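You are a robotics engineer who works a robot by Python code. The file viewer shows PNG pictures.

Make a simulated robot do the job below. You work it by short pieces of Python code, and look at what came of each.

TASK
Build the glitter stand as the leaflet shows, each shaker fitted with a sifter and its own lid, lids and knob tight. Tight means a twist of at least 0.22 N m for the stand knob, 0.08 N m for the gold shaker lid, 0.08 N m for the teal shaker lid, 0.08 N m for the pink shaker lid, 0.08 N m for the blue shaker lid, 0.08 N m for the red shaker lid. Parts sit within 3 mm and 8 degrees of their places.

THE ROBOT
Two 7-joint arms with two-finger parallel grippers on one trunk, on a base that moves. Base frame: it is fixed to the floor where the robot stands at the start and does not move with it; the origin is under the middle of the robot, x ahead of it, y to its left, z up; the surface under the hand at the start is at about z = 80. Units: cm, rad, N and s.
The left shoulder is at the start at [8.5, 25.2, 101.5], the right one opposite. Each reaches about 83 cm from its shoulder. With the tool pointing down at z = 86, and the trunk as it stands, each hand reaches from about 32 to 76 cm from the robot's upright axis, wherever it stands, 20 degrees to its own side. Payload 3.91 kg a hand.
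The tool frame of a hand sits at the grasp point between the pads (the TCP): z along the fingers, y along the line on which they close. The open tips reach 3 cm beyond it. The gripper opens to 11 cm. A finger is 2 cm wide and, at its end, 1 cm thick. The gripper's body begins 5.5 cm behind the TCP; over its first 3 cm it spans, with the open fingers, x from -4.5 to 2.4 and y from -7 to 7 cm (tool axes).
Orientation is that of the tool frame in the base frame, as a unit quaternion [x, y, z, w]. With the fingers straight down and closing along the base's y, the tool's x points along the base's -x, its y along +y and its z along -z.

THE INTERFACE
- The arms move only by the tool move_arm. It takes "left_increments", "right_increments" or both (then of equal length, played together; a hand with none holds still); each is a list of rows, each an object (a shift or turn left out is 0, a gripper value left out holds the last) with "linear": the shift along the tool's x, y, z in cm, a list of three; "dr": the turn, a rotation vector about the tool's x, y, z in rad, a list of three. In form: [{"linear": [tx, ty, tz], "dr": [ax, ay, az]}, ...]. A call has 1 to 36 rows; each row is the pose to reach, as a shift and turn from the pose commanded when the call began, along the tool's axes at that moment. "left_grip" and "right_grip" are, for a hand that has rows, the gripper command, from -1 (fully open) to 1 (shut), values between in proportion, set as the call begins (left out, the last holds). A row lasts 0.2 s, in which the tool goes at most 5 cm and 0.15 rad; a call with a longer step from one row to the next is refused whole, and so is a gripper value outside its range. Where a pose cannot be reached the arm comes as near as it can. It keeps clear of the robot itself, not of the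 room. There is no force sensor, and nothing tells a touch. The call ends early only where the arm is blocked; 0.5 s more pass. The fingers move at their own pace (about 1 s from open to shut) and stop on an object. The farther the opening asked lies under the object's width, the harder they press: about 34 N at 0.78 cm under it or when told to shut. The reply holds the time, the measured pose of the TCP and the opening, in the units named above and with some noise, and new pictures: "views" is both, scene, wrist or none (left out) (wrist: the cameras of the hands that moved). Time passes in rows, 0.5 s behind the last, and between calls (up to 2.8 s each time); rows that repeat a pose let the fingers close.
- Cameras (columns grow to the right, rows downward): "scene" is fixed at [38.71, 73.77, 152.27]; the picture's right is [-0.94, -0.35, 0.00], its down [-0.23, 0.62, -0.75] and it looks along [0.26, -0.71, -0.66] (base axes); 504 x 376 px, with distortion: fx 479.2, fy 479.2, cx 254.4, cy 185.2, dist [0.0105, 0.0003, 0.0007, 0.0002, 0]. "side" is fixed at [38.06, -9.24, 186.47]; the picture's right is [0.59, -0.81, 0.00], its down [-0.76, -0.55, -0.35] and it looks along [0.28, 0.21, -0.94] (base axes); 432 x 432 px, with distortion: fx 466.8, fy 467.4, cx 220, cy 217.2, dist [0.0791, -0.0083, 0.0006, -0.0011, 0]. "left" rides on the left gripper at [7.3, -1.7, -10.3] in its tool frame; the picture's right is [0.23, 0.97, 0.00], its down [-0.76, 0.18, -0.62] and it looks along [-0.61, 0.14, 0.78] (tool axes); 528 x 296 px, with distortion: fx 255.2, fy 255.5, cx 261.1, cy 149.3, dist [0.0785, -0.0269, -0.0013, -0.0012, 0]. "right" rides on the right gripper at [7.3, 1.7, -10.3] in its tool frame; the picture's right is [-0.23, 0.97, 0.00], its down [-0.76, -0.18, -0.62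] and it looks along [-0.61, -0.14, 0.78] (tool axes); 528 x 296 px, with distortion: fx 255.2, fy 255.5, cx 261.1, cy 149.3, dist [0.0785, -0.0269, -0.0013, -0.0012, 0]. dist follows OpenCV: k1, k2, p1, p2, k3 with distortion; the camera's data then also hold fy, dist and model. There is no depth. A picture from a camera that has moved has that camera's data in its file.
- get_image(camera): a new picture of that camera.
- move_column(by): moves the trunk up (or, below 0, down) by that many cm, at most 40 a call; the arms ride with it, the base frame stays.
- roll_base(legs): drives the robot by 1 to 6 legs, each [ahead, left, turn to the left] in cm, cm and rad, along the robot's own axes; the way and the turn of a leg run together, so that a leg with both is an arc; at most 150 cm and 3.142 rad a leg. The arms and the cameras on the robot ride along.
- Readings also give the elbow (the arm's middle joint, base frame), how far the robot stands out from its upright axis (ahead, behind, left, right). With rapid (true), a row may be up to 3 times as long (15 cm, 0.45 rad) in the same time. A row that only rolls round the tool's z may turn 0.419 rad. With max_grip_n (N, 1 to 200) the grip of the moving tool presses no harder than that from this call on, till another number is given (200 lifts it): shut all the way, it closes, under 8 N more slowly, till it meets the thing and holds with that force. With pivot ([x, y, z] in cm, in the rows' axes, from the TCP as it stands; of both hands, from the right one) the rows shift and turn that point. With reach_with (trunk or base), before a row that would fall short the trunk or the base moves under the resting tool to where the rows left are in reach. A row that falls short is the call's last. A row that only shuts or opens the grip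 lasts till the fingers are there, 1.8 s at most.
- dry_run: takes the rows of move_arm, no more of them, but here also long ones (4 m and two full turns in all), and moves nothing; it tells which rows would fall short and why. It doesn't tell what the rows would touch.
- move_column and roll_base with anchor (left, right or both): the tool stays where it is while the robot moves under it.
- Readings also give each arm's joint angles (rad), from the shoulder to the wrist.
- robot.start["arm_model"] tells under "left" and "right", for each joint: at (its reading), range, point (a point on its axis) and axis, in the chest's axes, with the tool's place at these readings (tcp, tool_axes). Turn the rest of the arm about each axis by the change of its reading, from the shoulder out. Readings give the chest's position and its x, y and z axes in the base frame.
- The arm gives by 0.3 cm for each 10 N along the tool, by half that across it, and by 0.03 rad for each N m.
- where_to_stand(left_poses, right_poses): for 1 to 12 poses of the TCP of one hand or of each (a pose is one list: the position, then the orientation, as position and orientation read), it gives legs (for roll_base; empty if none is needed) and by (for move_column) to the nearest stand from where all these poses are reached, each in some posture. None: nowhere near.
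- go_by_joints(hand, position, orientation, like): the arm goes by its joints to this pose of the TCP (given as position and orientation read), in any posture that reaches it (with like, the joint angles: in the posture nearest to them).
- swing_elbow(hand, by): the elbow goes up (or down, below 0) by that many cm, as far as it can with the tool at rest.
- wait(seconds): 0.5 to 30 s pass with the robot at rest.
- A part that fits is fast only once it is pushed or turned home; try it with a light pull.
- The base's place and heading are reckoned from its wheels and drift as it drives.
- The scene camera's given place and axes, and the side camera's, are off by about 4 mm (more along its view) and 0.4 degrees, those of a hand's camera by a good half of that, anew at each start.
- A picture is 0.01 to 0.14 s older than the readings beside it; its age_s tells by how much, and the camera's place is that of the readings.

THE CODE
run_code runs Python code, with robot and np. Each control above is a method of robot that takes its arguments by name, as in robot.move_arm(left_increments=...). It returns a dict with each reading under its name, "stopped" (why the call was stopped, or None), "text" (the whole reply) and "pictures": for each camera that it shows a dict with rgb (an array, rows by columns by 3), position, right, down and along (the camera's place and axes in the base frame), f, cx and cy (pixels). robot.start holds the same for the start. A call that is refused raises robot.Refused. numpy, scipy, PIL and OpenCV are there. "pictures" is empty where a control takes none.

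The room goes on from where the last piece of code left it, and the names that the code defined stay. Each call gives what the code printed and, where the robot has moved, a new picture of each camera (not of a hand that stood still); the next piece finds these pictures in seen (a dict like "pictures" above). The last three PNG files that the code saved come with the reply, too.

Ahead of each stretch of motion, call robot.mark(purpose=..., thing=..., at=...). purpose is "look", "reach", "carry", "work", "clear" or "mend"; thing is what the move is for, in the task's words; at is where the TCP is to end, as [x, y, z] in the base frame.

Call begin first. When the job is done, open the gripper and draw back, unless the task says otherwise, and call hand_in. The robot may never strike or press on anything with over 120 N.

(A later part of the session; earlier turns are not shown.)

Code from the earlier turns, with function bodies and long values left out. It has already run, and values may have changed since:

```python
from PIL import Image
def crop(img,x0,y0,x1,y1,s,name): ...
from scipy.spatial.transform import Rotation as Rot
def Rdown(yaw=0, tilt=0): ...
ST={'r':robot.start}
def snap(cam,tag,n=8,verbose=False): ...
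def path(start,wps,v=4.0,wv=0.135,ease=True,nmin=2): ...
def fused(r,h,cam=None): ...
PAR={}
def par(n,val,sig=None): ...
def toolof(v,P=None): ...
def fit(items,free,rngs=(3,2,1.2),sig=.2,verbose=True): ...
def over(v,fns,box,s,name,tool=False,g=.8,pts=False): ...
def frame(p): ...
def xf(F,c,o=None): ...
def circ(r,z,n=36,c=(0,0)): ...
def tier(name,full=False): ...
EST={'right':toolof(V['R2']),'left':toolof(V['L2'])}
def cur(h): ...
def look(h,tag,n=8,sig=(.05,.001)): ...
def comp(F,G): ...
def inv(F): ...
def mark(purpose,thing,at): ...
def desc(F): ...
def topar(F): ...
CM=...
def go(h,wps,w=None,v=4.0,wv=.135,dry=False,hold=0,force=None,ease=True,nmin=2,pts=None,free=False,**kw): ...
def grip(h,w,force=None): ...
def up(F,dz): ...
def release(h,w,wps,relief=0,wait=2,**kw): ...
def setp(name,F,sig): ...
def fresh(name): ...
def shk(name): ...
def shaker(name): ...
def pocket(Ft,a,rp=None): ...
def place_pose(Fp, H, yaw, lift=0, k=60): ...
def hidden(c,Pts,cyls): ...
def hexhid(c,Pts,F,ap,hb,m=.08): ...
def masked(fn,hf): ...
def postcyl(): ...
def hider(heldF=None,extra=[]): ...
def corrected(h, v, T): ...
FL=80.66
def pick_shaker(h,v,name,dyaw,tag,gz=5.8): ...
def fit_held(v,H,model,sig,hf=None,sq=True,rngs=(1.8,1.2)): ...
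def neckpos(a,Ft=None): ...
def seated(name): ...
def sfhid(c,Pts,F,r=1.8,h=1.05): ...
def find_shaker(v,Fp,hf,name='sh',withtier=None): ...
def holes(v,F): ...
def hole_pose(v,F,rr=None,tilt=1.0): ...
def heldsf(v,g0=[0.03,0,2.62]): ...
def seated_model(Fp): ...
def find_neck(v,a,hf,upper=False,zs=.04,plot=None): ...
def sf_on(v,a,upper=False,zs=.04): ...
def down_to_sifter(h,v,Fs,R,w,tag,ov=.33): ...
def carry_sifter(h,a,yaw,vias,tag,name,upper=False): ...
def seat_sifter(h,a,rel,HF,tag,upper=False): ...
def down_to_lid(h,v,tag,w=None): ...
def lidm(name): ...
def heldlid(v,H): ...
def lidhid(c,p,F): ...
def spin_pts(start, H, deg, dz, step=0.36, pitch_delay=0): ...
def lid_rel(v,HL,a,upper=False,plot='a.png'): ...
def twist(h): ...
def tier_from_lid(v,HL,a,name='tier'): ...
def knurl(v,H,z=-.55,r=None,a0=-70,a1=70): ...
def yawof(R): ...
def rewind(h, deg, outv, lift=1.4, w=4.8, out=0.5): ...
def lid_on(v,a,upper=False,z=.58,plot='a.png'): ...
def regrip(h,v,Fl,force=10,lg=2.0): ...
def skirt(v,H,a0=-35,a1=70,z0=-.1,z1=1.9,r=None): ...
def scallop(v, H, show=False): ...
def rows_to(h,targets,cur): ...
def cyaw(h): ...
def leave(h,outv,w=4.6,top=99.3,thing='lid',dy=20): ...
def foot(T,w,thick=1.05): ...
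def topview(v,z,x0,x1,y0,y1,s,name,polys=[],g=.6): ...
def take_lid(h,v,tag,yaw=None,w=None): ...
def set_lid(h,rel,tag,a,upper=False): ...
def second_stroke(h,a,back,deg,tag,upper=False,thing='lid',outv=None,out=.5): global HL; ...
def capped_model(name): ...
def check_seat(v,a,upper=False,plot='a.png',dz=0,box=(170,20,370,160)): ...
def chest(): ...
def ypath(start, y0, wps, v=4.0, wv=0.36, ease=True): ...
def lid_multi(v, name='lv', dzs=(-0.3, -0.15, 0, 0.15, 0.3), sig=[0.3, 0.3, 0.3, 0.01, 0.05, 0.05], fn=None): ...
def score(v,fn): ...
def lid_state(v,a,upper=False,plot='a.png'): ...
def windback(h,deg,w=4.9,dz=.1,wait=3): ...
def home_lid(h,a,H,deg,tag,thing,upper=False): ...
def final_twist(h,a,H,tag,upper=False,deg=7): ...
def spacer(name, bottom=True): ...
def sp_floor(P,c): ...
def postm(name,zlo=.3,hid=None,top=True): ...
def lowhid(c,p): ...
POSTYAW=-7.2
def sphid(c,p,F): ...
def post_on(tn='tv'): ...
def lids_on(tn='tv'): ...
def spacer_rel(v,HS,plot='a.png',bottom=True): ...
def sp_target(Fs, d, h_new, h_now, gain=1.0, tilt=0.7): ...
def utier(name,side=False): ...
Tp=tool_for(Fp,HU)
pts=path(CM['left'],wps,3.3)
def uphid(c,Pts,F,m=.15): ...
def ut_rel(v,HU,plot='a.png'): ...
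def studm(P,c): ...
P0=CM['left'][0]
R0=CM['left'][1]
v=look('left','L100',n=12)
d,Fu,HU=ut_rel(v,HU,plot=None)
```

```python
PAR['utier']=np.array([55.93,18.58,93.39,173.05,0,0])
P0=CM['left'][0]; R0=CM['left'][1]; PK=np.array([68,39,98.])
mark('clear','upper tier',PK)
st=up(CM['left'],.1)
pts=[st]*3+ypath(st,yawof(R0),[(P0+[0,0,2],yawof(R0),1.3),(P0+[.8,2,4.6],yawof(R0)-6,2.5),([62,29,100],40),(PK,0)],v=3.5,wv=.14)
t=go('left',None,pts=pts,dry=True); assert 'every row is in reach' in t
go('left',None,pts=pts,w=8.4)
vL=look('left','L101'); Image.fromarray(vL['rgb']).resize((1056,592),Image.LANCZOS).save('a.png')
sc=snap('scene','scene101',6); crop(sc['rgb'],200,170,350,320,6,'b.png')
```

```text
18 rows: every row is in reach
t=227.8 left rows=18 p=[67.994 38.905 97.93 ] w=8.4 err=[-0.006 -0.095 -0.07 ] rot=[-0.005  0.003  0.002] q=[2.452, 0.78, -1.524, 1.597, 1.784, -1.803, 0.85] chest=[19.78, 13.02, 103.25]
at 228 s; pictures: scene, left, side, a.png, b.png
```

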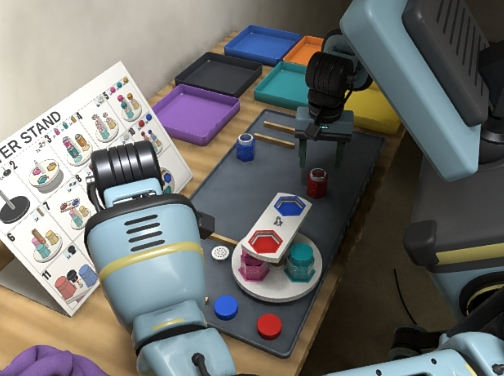

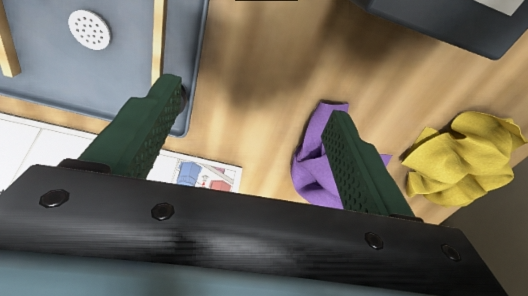

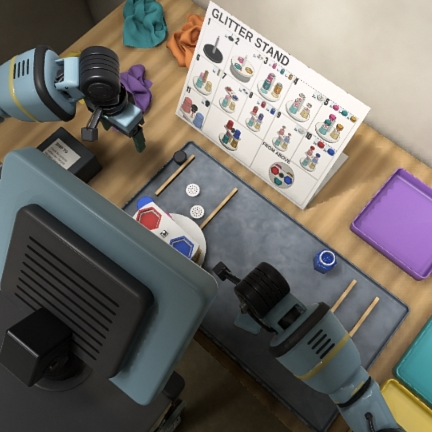

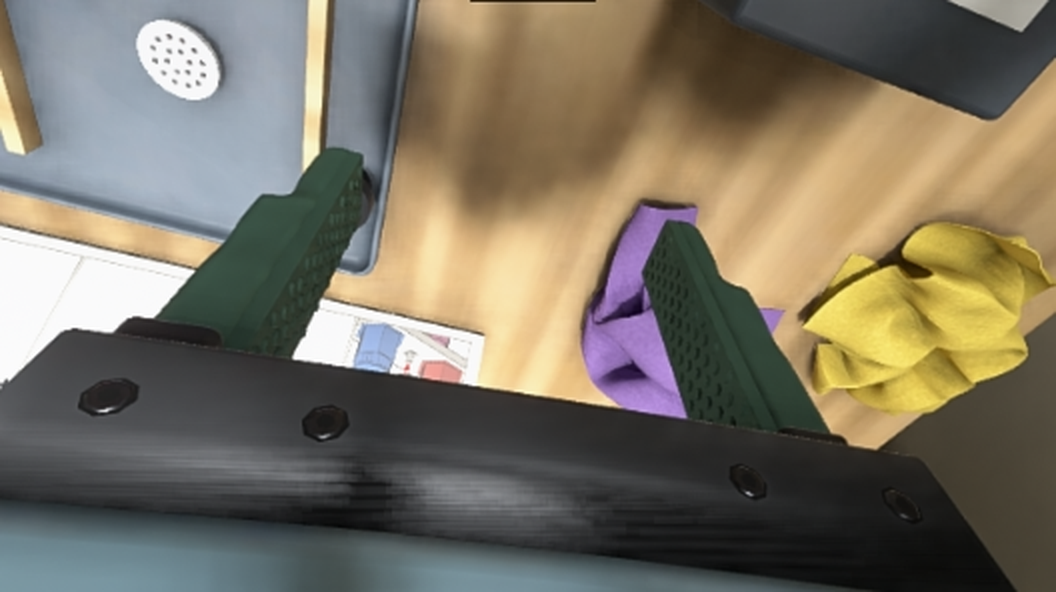

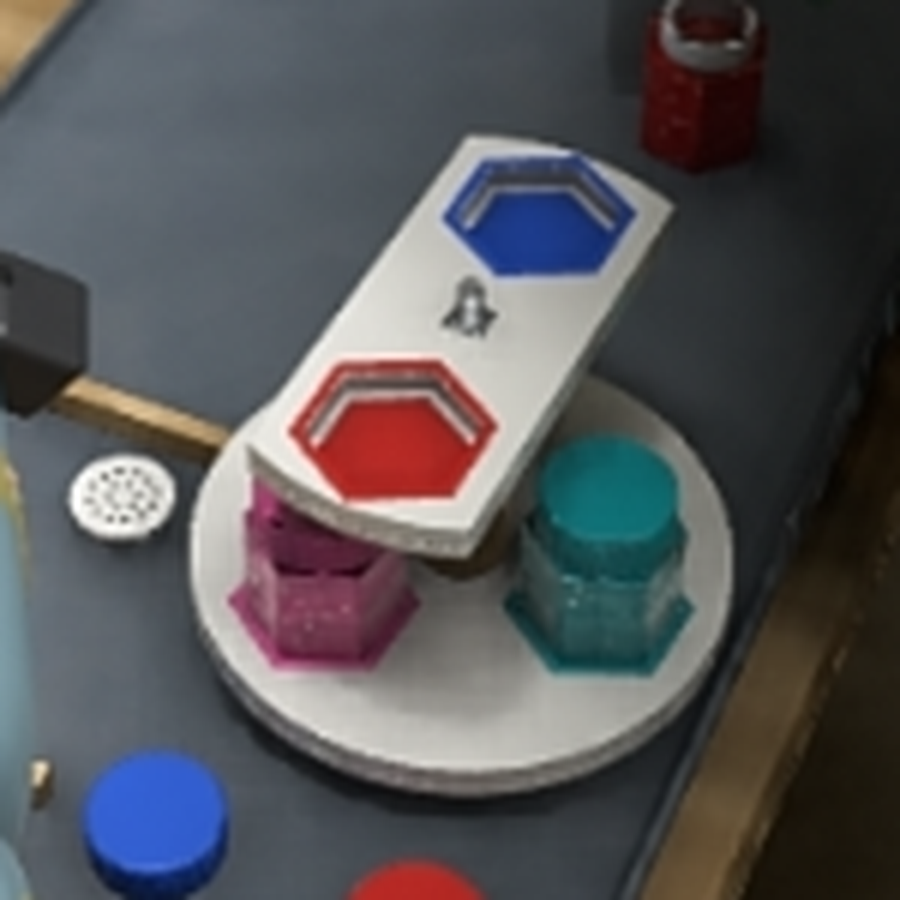

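```python
UPL={}; UCAP=set()
def uhid(c,p,a):
    Ft=frame(PAR['utier']); h=hidden(c,p,[(Ft[0][:2],.5,Ft[0][2],Ft[0][2]+1.5)])
    for k,b in UPL.items():
        if b!=a: h|=hexhid(c,p,pocket(Ft,b),2.1,6.4 if k in UCAP else 4.5,.3)
    return h
def refresh(h):
    cam=robot.get_image(camera=h)['pictures'][h]; p,R,ps=fused(ST['r'],h,cam); EST[h]=(p,R); print(h,p,CM[h][0])
refresh('right')
v=look('right','R102'); fresh('red'); fit([(v,shaker('red'))],['red'],(3,1.8,1.2))
mark('reach','red shaker',[*PAR['red'][:2],FL+5.8])
H,v=pick_shaker('right',v,'red',-90,'R103'); print(ST['r']['right_grip_width'])
Fp=pocket(frame(PAR['utier']),270); T=place_pose(Fp,H,-37,1.35); print(T[0],yawof(T[1]))
G=CM['right']
wps=[up(G,4)+(2,),(np.array([54.7,-1,98.5]),Rdown(-68)),(np.array([55.2,8,102]),Rdown(-55)),(np.array([56.2,20.5,101.7]),Rdown(-39)),(T[0]+[0,-.3,.7],T[1],2),T+(1,)]
pts=path(G,wps,3.4)
for p,R in pts: print(p,'bottom',round(p[2]-5.8,1))
t=go('right',None,pts=pts,dry=True)
```

```text
right [54.648 -5.352 90.92 ] [54.61 -5.43 90.96]
   R102: n=77 med|e|=0.18 >0.6:0.03
   red [54.69  -5.256 11.052] +- [0.006 0.006 0.374]
t=229.3 right rows=5 p=[54.451 -5.253 86.451] w=6.2 err=[-0.201  0.08  -0.049] rot=[ 0.001  0.002 -0.   ] q=[2.217, 0.838, -1.504, 2.217, -1.489, 1.63, -0.382] chest=[19.77, 13.03, 103.25]
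t=230.6 right rows=1 p=[54.441 -5.24  86.442] w=4.14 err=[-0.21   0.094 -0.058] rot=[0.001 0.003 0.   ] q=[2.215, 0.836, -1.504, 2.215, -1.487, 1.63, -0.382] chest=[19.78, 13.03, 103.25]
   R103: n=26 med|e|=0.34 >0.6:0.31
   held [54.606 -5.398 80.61   9.972 -1.145  1.185] +- [0.03  0.025 0.048 1.365 0.243 0.329]
 in hand p=[-0.199  0.149  5.832] yaw=91.10 normal=[ 0.018  0.021 -1.   ]
4.14
[56.273 23.175 99.77 ] -35.85502117056357
[54.652 -5.333 87.081] bottom 81.3
[54.652 -5.333 88.609] bottom 82.8
[54.652 -5.31  90.88 ] bottom 85.1
[54.662 -4.218 94.064] bottom 88.3
[54.684 -2.155 97.304] bottom 91.5
[54.734  0.164 99.342] bottom 93.5
[ 54.898   3.288 100.95 ] bottom 95.2
[ 55.12    6.773 101.913] bottom 96.1
[ 55.363  10.206 101.992] bottom 96.2
[ 55.689  13.953 101.945] bottom 96.1
[ 56.003  17.535 101.852] bottom 96.1
[ 56.195  20.383 101.709] bottom 95.9
[ 56.265  22.448 100.888] bottom 95.1
[ 56.273  23.096 100.092] bottom 94.3
[56.273 23.175 99.77 ] bottom 94.0
15 rows: every row is in reach
at 231 s; pictures: scene, right, side
```

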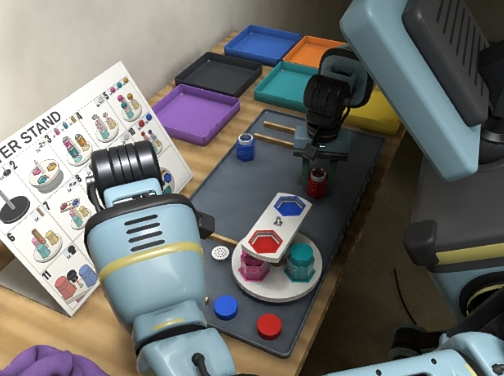

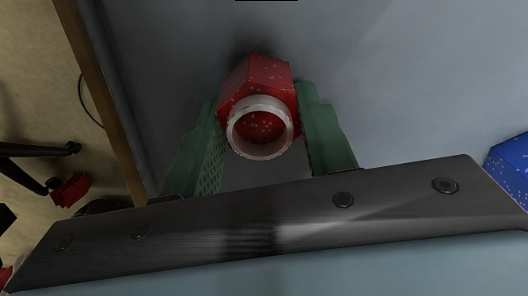

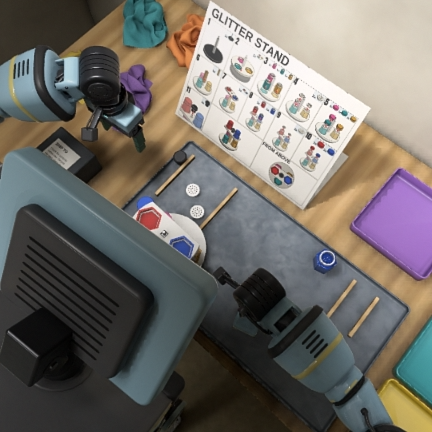

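```python
Hg=(np.array([0,0,5.8]),Rot.from_euler('z',90,degrees=True).as_matrix()@np.diag([1.,-1,-1]))
H,f=fit_held(v,Hg,shk,[.2,.012,.1,.15,.1,.3],rngs=(3,1.8,1.2)); print(desc(H))
over(v,[f],(190,30,340,180),6,'a.png')
T=place_pose(Fp,H,-37,1.35); print(T[0],yawof(T[1]))
wps=[up(G,4)+(2,),(np.array([54.7,-1,98.5]),Rdown(-68)),(np.array([55.2,8,102]),Rdown(-55)),(np.array([56.2,20.5,101.7]),Rdown(-39)),(T[0]+[0,-.3,.7],T[1],2),T+(1,)]
pts=path(G,wps,3.4)
t=go('right',None,pts=pts,dry=True)
```

```text
R103: n=62 med|e|=0.18 >0.6:0.18
   ih [ 0.064 -0.006 -5.733 89.98   0.017 -0.15 ] +- [0.016 0.007 0.024 0.137 0.077 0.153]
p=[-0.064 -0.006  5.733] yaw=90.02 normal=[ 0.003 -0.    -1.   ]
[56.475 23.374 99.674] -36.9305124680625
15 rows: every row is in reach
at 231 s; pictures: scene, side, a.png
```

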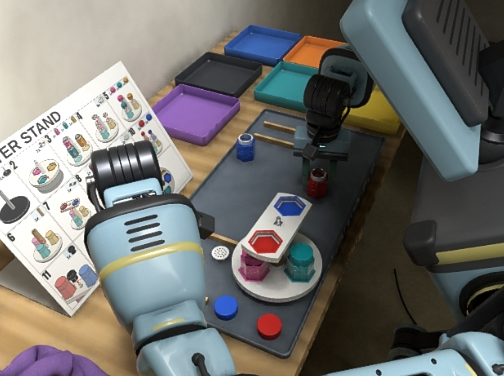

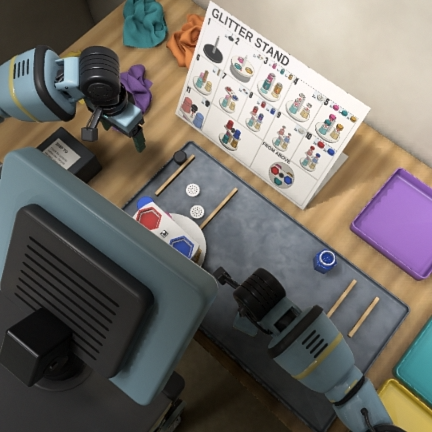

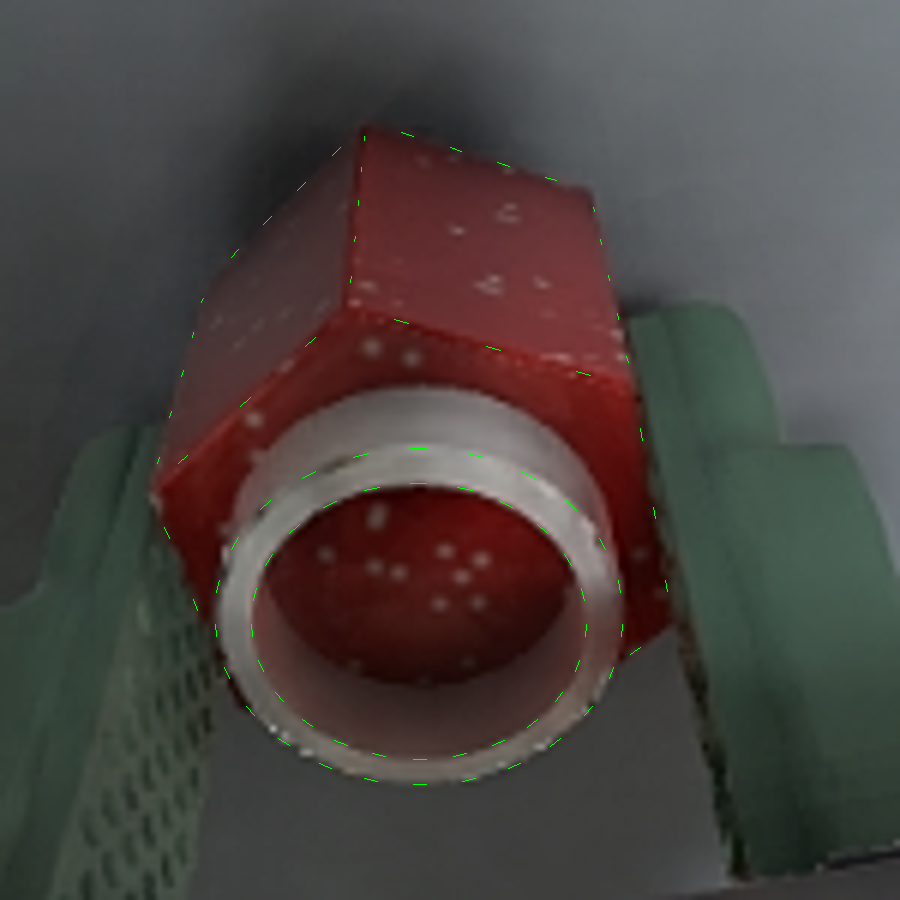

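```python
mark('carry','red shaker',T[0]-[0,0,1.3])
go('right',None,pts=pts)
def align_upper(v,H,a,plot='a.png',tl=.6):
    H2,f1=fit_held(v,H,shk,[.1,.012,.05,.15,.1,.2]); print('  in hand',desc(H2))
    Fh=comp(toolof(v),H2)
    par('tv',PAR['utier'],[.4,.4,.25,3,tl*2,tl])
    fn=masked(utier('tv'),lambda c,p:hexhid(c,p,Fh,2.1,4.5)|uhid(c,p,a))
    fit([(v,fn)],['tv'],(4,3,1.8,1.2))
    Fp=pocket(frame(PAR['tv']),a); rel=comp(inv(Fp),Fh); e=topar(rel); e[3]=(e[3]+30)%60-30; print(' rel to pocket',e)
    if plot: over(v,[fn,f1],(60,0,440,220),3.5,plot)
    return H2,Fp
v=look('right','R104'); H,Fp=align_upper(v,H,270)
```

```text
t=233.9 right rows=15 p=[56.511 23.461 99.599] w=4.14 err=[ 0.036  0.088 -0.075] rot=[-0.003  0.001 -0.004] q=[2.51, -0.082, -1.433, 1.401, -1.257, 1.73, -0.963] chest=[19.79, 13.06, 102.85]
   R104: n=63 med|e|=0.12 >0.6:0.14
   ih [ 0.063 -0.002 -5.71  90.001  0.035 -0.257] +- [0.013 0.007 0.021 0.143 0.076 0.12 ]
  in hand p=[-0.063 -0.002  5.71 ] yaw=90.00 normal=[ 0.004 -0.001 -1.   ]
   R104: n=27 med|e|=0.04 >0.6:0.00
   tv [ 55.936  18.496  93.4   172.845   0.168   0.121] +- [0.012 0.024 0.058 0.11  0.36  0.499]
 rel to pocket [ 0.015 -0.164  1.276  0.023  0.349  0.183]
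Traceback (most recent call last):
  File "code139", line 13, in <module>
    v=look('right','R104'); H,Fp=align_upper(v,H,270)
                                 ~~~~~~~~~~~^^^^^^^^^
  File "code139", line 11, in align_upper
    if plot: over(v,[fn,f1],(60,0,440,220),3.5,plot)
             ~~~~^^^^^^^^^^^^^^^^^^^^^^^^^^^^^^^^^^^
  File "code17", line 109, in over
    draw(c,segs,box,s,name,g,v.get('lastpts') if pts else None)
    ~~~~^^^^^^^^^^^^^^^^^^^^^^^^^^^^^^^^^^^^^^^^^^^^^^^^^^^^^^^
  File "code7", line 5, in draw
    im=Image.fromarray(gam(p['rgb'],g)[y0:y1,x0:x1]).resize(((x1-x0)*s,(y1-y0)*s),Image.BICUBIC); dr=ImageDraw.Draw(im)
TypeError: 'float' object cannot be interpreted as an integer
at 234 s; pictures: scene, right, side
```

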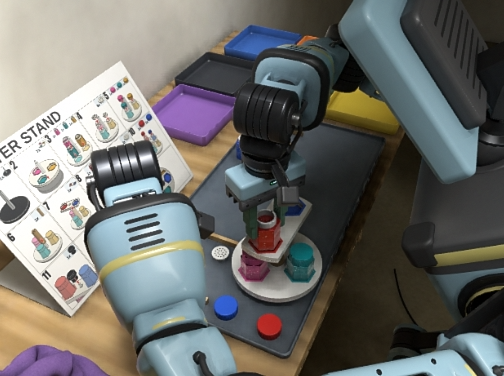

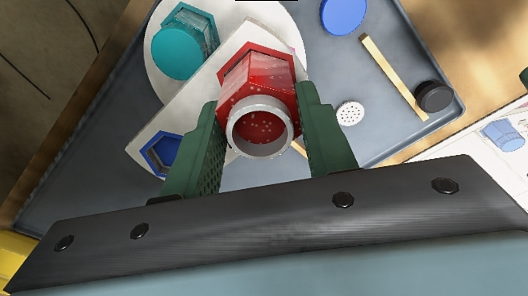

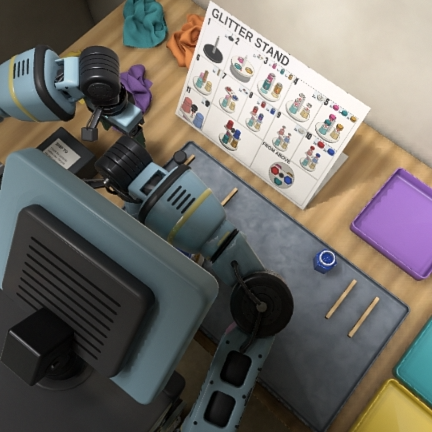

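```python
UH=10.02
def fit_upper(v,hf,tl=.6,rngs=(4,3,1.8,1.2),verbose=True):
    # upper tier 'tv' and lower tier 'lo' (placed relative to it)
    par('tv',PAR['utier'],[.4,.4,.25,3,tl*2,tl]); par('lo',[0,0,-UH,PAR['tier'][3]],[.035,.035,.04,1.])
    fn=masked(utier('tv'),hf)
    def low(P,c):
        Q={**P,'_t':[*(P['tv'][:3]+P['lo'][:3]),P['lo'][3],0,0],'ld':np.zeros(6)}
        return tier('_t')(Q,c)[:4]+lids_on('_t')(Q,c)
    def hl(c,p):
        h=hf(c,p)|uphid(c,p,frame(PAR['tv']),.3)|hidden(c,p,[(PAR['tv'][:2],1.6,83.4,92.3)])
        lowpt=p[:,2]<85; return h|(lowpt&lowhid(c,p))
    fl=masked(low,hl)
    fit([(v,fn),(v,fl)],['tv','lo'],rngs,verbose=verbose); return fn,fl
def align_upper(v,H,a,plot='a.png',tl=.6):
    H2,f1=fit_held(v,H,shk,[.1,.012,.05,.15,.1,.2]); print('  in hand',desc(H2))
    Fh=comp(toolof(v),H2)
    fn,fl=fit_upper(v,lambda c,p:hexhid(c,p,Fh,2.1,4.5)|uhid(c,p,a),tl)
    Fp=pocket(frame(PAR['tv']),a); rel=comp(inv(Fp),Fh); e=topar(rel); e[3]=(e[3]+30)%60-30; print(' rel to pocket',e)
    if plot: over(v,[fn,fl,f1],(90,0,430,220),4,plot)
    return H2,Fp
H,Fp=align_upper(v,H,270)
```

```text
R104: n=63 med|e|=0.12 >0.6:0.14
   ih [ 0.063 -0.002 -5.71  90.001  0.035 -0.257] +- [0.013 0.007 0.021 0.143 0.076 0.12 ]
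  in hand p=[-0.063 -0.002  5.71 ] yaw=90.00 normal=[ 0.004 -0.001 -1.   ]
   R104: n=27 med|e|=0.06 >0.6:0.00
   R104: n=70 med|e|=0.14 >0.6:0.16
   tv [ 55.933  18.502  93.423 172.866   0.264   0.019] +- [0.01  0.018 0.041 0.104 0.285 0.507]
   lo [ -0.01   -0.023 -10.001 169.147] +- [0.014 0.021 0.034 0.23 ]
 rel to pocket [ 0.008 -0.159  1.244  0.001  0.457  0.093]
at 234 s; pictures: a.png
```

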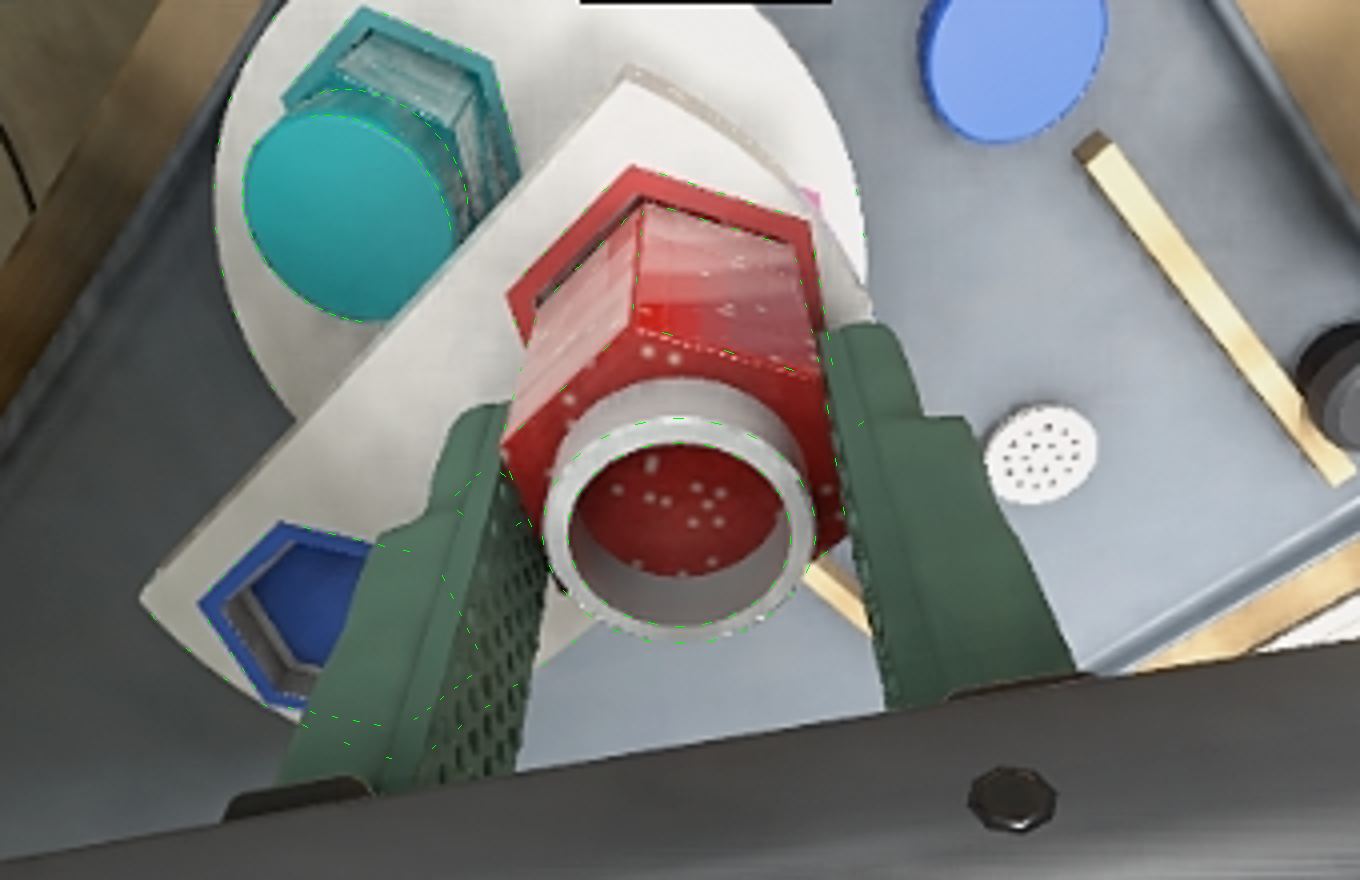

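```python
def to_pocket(h,v,H,Fp,lift):
    T=place_pose((Fp[0],Rot.from_euler('z',topar(Fp)[3],degrees=True).as_matrix()) if False else Fp,H,yawof(CM[h][1]),lift); return corrected(h,v,T)
go('right',[to_pocket('right',v,H,Fp,1.0)],v=.3,ease=False)
v=look('right','R105'); H,Fp=align_upper(v,H,270)
e=comp(inv(Fp),comp(toolof(v),H))[0]; assert np.hypot(*e[:2])<.1
go('right',[to_pocket('right',v,H,Fp,.88)+(.15,),to_pocket('right',v,H,Fp,.03)+(.25,)],ease=False)
v=look('right','R106'); H,Fp=align_upper(v,H,270,'b.png',tl=1)
```

```text
t=234.7 right rows=2 p=[56.59  23.251 99.298] w=4.14 err=[ 0.122  0.081 -0.132] rot=[-0.003  0.003 -0.003] q=[2.503, -0.066, -1.433, 1.421, -1.258, 1.721, -0.96] chest=[19.79, 13.06, 102.85]
   R105: n=64 med|e|=0.20 >0.6:0.12
   ih [ 0.061  0.001 -5.705 89.981  0.043 -0.298] +- [0.014 0.007 0.022 0.143 0.077 0.127]
  in hand p=[-0.061  0.001  5.705] yaw=90.02 normal=[ 0.005 -0.001 -1.   ]
   R105: n=27 med|e|=0.04 >0.6:0.00
   R105: n=69 med|e|=0.17 >0.6:0.13
   tv [ 55.998  18.57   93.389 172.9     0.15    0.014] +- [0.01  0.016 0.039 0.101 0.286 0.52 ]
   lo [ -0.007  -0.027 -10.001 169.255] +- [0.014 0.02  0.034 0.222]
 rel to pocket [-0.023  0.075  0.991 -0.014 -0.041 -0.082]
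t=236.0 right rows=5 p=[56.488 23.244 98.406] w=4.14 err=[ 0.042 -0.01  -0.063] rot=[-0.003  0.005 -0.003] q=[2.489, -0.066, -1.443, 1.435, -1.269, 1.707, -0.953] chest=[19.78, 13.06, 102.85]
   R106: n=59 med|e|=0.21 >0.6:0.24
   ih [ 0.074 -0.005 -5.708 90.009  0.006 -0.387] +- [0.023 0.008 0.024 0.145 0.079 0.168]
  in hand p=[-0.074 -0.005  5.708] yaw=89.99 normal=[ 0.007 -0.    -1.   ]
   R106: n=28 med|e|=0.09 >0.6:0.04
   R106: n=65 med|e|=0.12 >0.6:0.12
   tv [ 55.94   18.508  93.391 172.908  -0.448   0.262] +- [0.01  0.016 0.036 0.104 0.292 0.617]
   lo [ -0.013  -0.024  -9.993 169.174] +- [0.014 0.02  0.033 0.221]
 rel to pocket [ 0.017  0.034  0.146  0.009 -0.577  0.152]
at 236 s; pictures: scene, right, side, a.png, b.png
```

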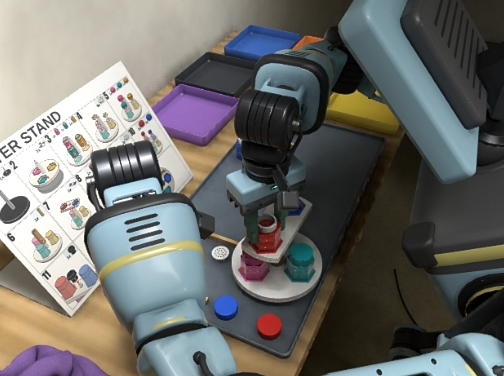

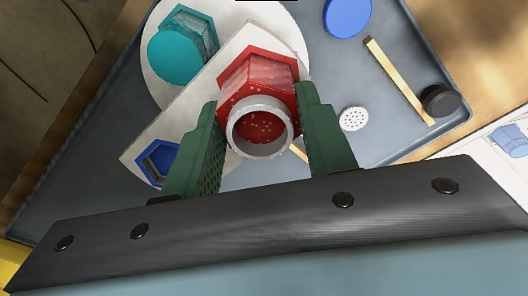

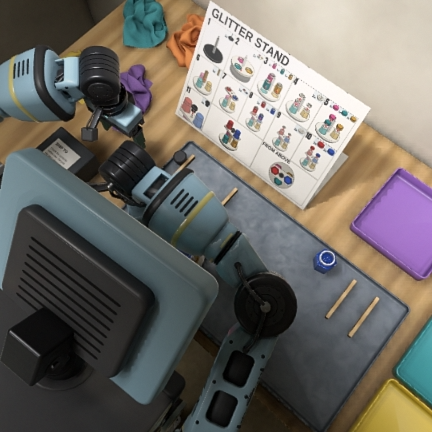

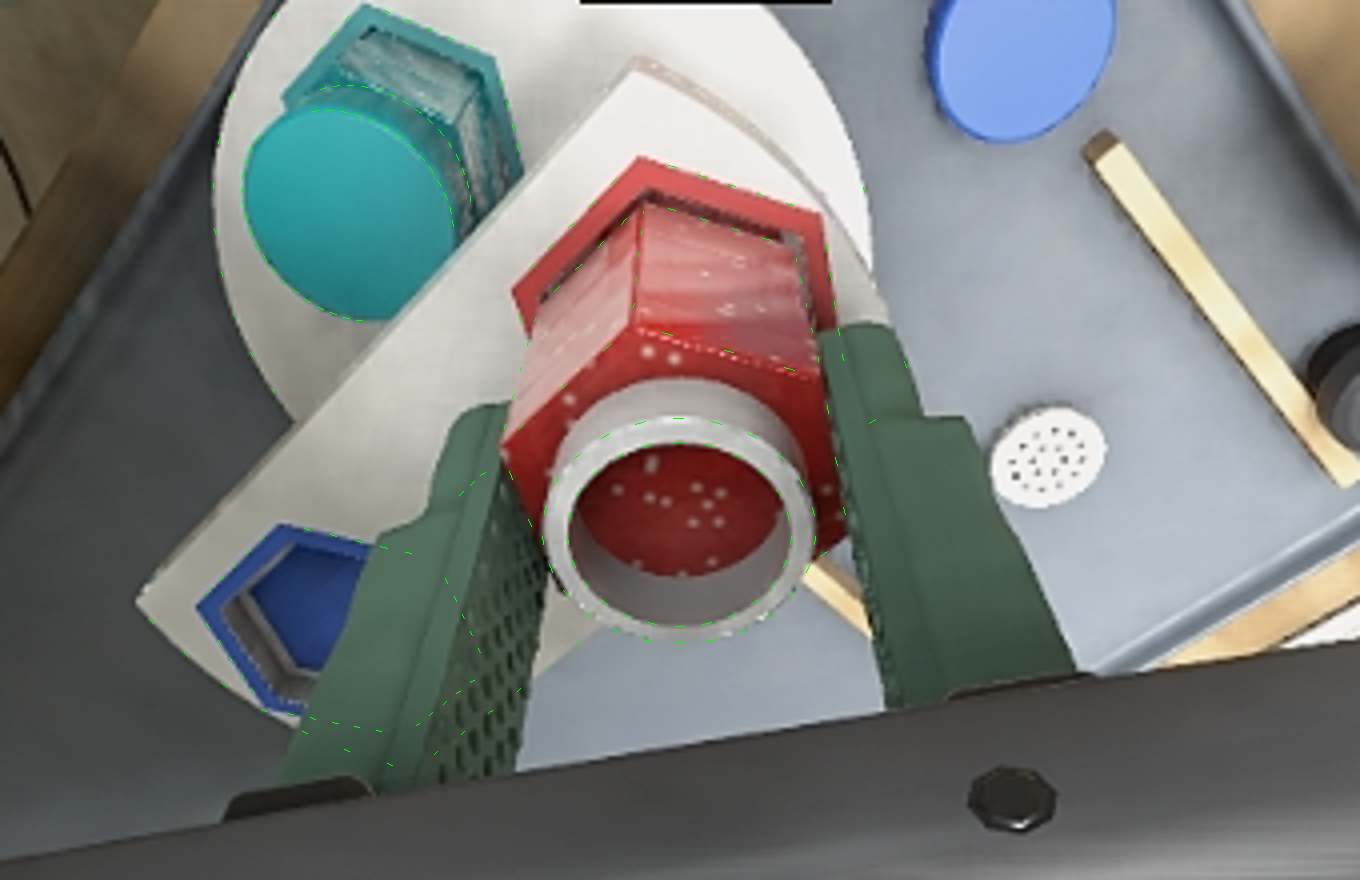

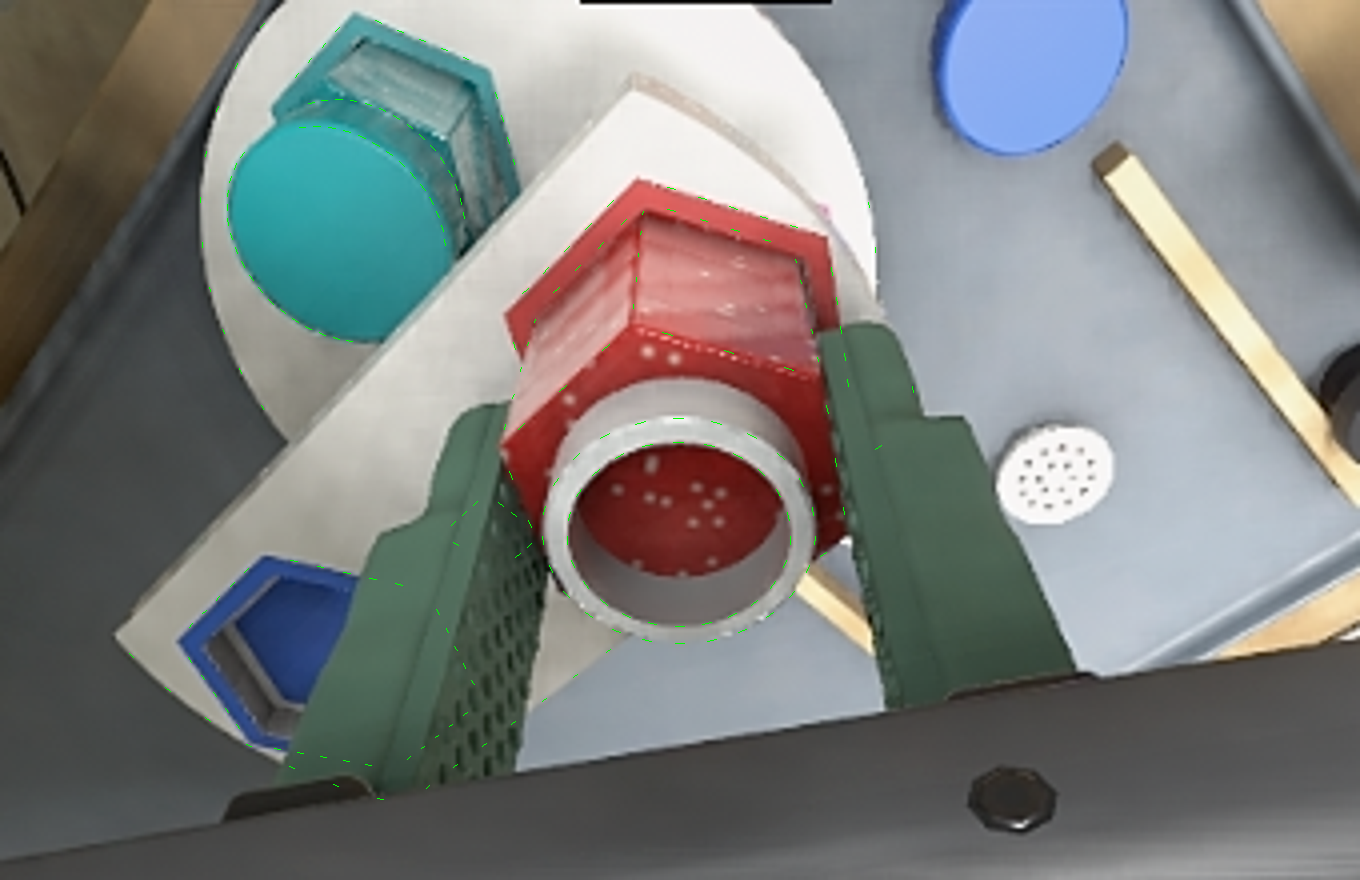

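```python
UPL['red']=270; PAR['utier'][:]=[55.95,18.53,93.39,172.9,0,0]
P0=CM['right'][0]; R0=CM['right'][1]
mark('clear','red shaker',P0+[0,0,4.6])
release('right',6.2,[(P0+[0,0,4.6],R0,1.6)],relief=-.06,wait=3)
v=look('right','R107')
def upper_seat(v,a,plot='a.png',tl=1.2,sifter=False):
    Fg=pocket(frame(PAR['utier']),a)
    fn,fl=fit_upper(v,lambda c,p:hexhid(c,p,Fg,2.1,4.5,.35)|uhid(c,p,a),tl)
    Fp=up(pocket(frame(PAR['tv']),a),.05); setp('cs',Fp,[.06,.06,.12,2,1.5,1.5])
    def sm(P,c):
        o=shk('cs')(P,c); F=frame(P['cs']); o=o[:6]+o[7:]
        for k in o[:6]: k[2]['vis']=k[2]['vis']&(k[0][:,2]>F[0][2]+.9)
        return o[:7] if sifter else o
    fs=masked(sm,lambda c,p:uhid(c,p,a)); fit([(v,fs)],['cs'],(3,1.8,1.2)); print('  shaker rel to pocket',topar(comp(inv(Fp),frame(PAR['cs']))))
    if plot: over(v,[fn,fl,fs],(90,0,430,220),4,plot)
upper_seat(v,270,'b.png')
BS=np.array([74.15,-12.1,FL+5.8])
mark('reach','blue shaker',BS)
pts=path(CM['right'],[(np.array([62,14,103]),Rdown(-33)),(np.array([72.5,-8.5,96]),Rdown(-23)),(BS+[0,0,4.5],Rdown(-22),2.2)],4.2)
t=go('right',None,pts=pts,dry=True); assert 'every row is in reach' in t
go('right',None,pts=pts)
v=look('right','R108'); fresh('blue'); fit([(v,shaker('blue'))],['blue'],(5,3,1.8,1.2)); over(v,[shaker('blue')],(100,0,440,200),4,'a.png')
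```

```text
t=238.3 right rows=8 p=[ 56.406  23.289 102.936] w=6.25 err=[-0.04   0.034 -0.133] rot=[-0.001  0.    -0.003] q=[2.555, -0.084, -1.388, 1.356, -1.225, 1.778, -0.981] chest=[19.78, 13.05, 102.85]
   R107: n=35 med|e|=0.10 >0.6:0.00
   R107: n=62 med|e|=0.20 >0.6:0.23
   tv [ 55.918  18.548  93.414 173.088  -1.751   0.758] +- [0.011 0.019 0.046 0.15  0.524 0.536]
   lo [ -0.022  -0.023  -9.994 169.05 ] +- [0.016 0.024 0.035 0.272]
   R107: n=72 med|e|=0.17 >0.6:0.11
   cs [ 56.471  23.25   92.553 172.409  -1.937   0.226] +- [0.028 0.036 0.039 0.466 0.364 0.306]
  shaker rel to pocket [ 0.01   0.033  0.04  -0.688  0.12   0.55 ]
14 rows: every row is in reach
t=241.5 right rows=14 p=[ 74.098 -12.232  90.814] w=6.25 err=[-0.052 -0.132 -0.146] rot=[-0.003  0.003  0.   ] q=[2.32, 0.654, -1.555, 1.375, -1.48, 1.696, -2.032] chest=[19.89, 13.11, 102.94]
   R108: n=84 med|e|=0.15 >0.6:0.02
   blue [ 74.19  -12.133   7.588] +- [0.005 0.006 0.336]
at 242 s; pictures: scene, right, side, b.png, a.png
```

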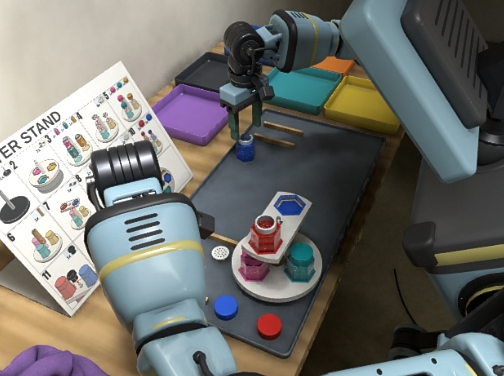

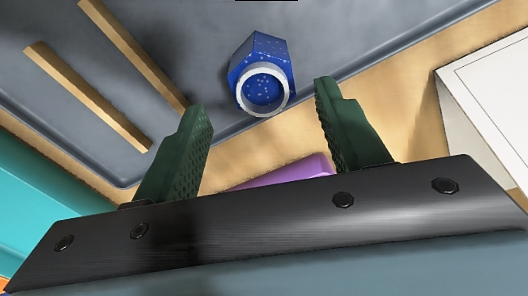

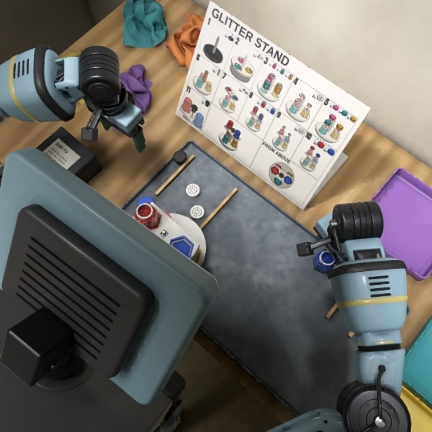

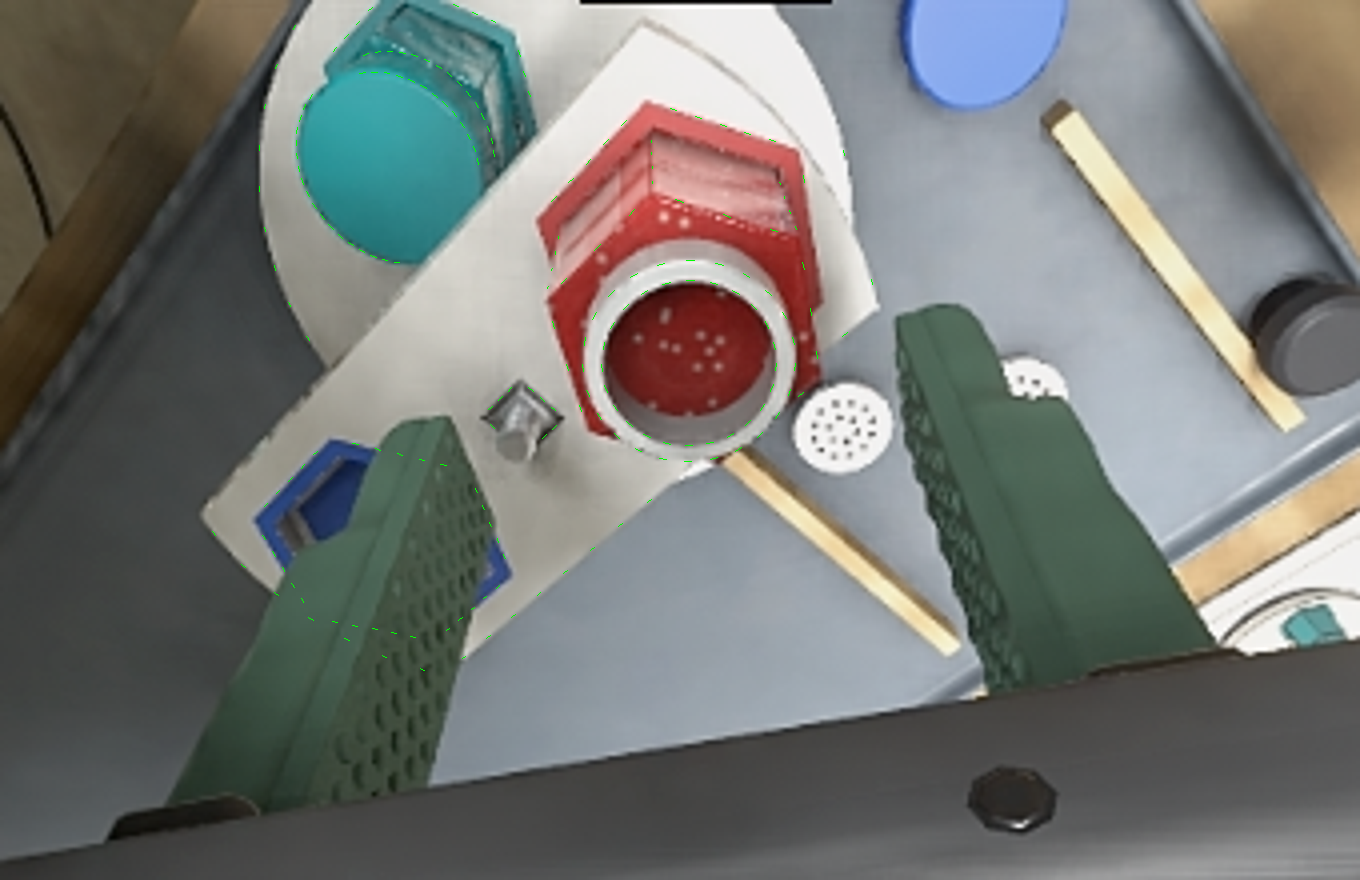

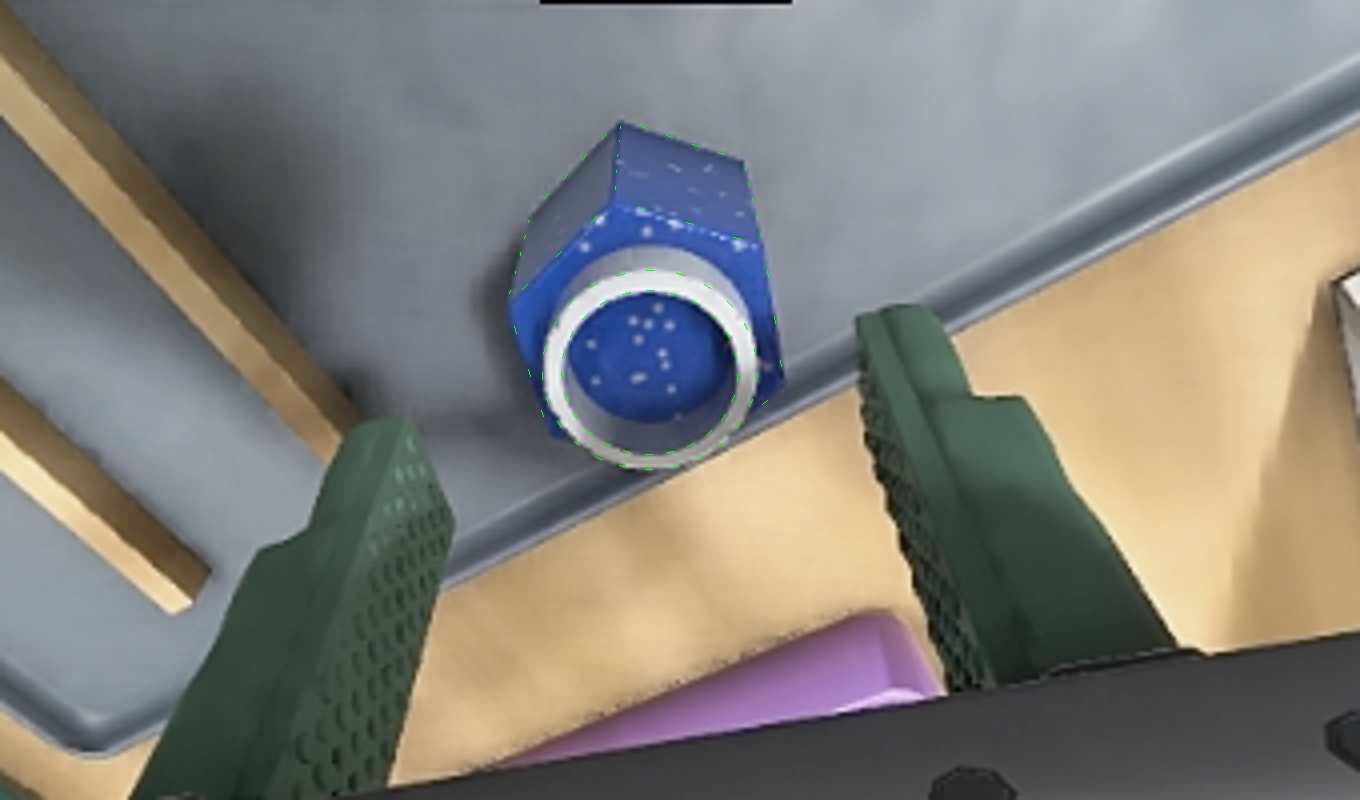

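```python
PAR['utier'][:]=[55.94,18.54,93.42,173.0,-1.8,.3]
def level(Fp): return (Fp[0]+Fp[1][:,2]*.7-[0,0,.7],Rot.from_euler('z',topar(Fp)[3],degrees=True).as_matrix())
p=PAR['blue']; T=(np.array([p[0],p[1],FL+5.8]),Rdown(p[2]-30)); G=(CM['right'][0]+T[0]-toolof(v)[0],T[1])
go('right',[G],v=1.5); grip('right',0,20); assert 4<ST['r']['right_grip_width']<4.3
v=look('right','R109'); H,f=fit_held(v,Hg,shk,[.2,.012,.1,.15,.1,.3],rngs=(3,1.8,1.2)); print(desc(H))
Fp=level(pocket(frame(PAR['utier']),90)); T=place_pose(Fp,H,-37,1.3); print(T[0],yawof(T[1]))
G=CM['right']
wps=[up(G,4)+(2,),(np.array([70.5,-7.5,97.5]),Rdown(-26)),(np.array([61,6,101.5]),Rdown(-33)),(T[0]+[.5,-.7,.7],T[1],2.2),T+(1,)]
pts=path(G,wps,3.8)
t=go('right',None,pts=pts,dry=True); assert 'every row is in reach' in t
mark('carry','blue shaker',T[0]-[0,0,1.3])
go('right',None,pts=pts)
v=look('right','R110'); H,Fp=align_upper(v,H,90)
```

```text
t=243.0 right rows=5 p=[ 74.206 -11.944  86.526] w=6.25 err=[-0.037  0.058 -0.081] rot=[-0.003  0.003 -0.001] q=[2.248, 0.663, -1.573, 1.398, -1.524, 1.625, -2.014] chest=[19.88, 13.12, 102.94]
t=244.1 right rows=1 p=[ 74.202 -11.931  86.512] w=4.13 err=[-0.041  0.07  -0.094] rot=[-0.003  0.003 -0.002] q=[2.248, 0.663, -1.573, 1.398, -1.524, 1.625, -2.012] chest=[19.89, 13.11, 102.94]
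   R109: n=65 med|e|=0.13 >0.6:0.09
   ih [ 0.088 -0.002 -5.821 89.952 -0.008 -0.131] +- [0.013 0.007 0.024 0.135 0.076 0.138]
p=[-0.088 -0.002  5.821] yaw=90.05 normal=[ 0.002  0.    -1.   ]
[55.296 13.827 99.893] -36.95208125387717
16 rows: every row is in reach
t=247.7 right rows=16 p=[55.311 13.865 99.892] w=4.13 err=[ 0.015  0.038 -0.002] rot=[-0.001 -0.001  0.003] q=[2.536, 0.218, -1.457, 1.74, -1.189, 1.691, -0.935] chest=[19.9, 12.93, 103.12]
   R110: n=66 med|e|=0.23 >0.6:0.09
   ih [ 0.095  0.001 -5.818 89.969  0.007 -0.185] +- [0.014 0.007 0.022 0.138 0.077 0.13 ]
  in hand p=[-0.095  0.001  5.818] yaw=90.03 normal=[ 0.003 -0.    -1.   ]
   R110: n=31 med|e|=0.09 >0.6:0.03
   R110: n=3 med|e|=0.13 >0.6:0.00
   tv [ 55.917  18.606  93.645 173.887  -3.416   0.537] +- [0.02  0.01  0.052 0.254 0.69  0.438]
   lo [ -0.001  -0.005 -10.018 169.15 ] +- [0.031 0.029 0.039 1.   ]
 rel to pocket [ 0.021  0.049  0.937 -0.703 -3.368  0.285]
at 248 s; pictures: scene, right, side, a.png
```

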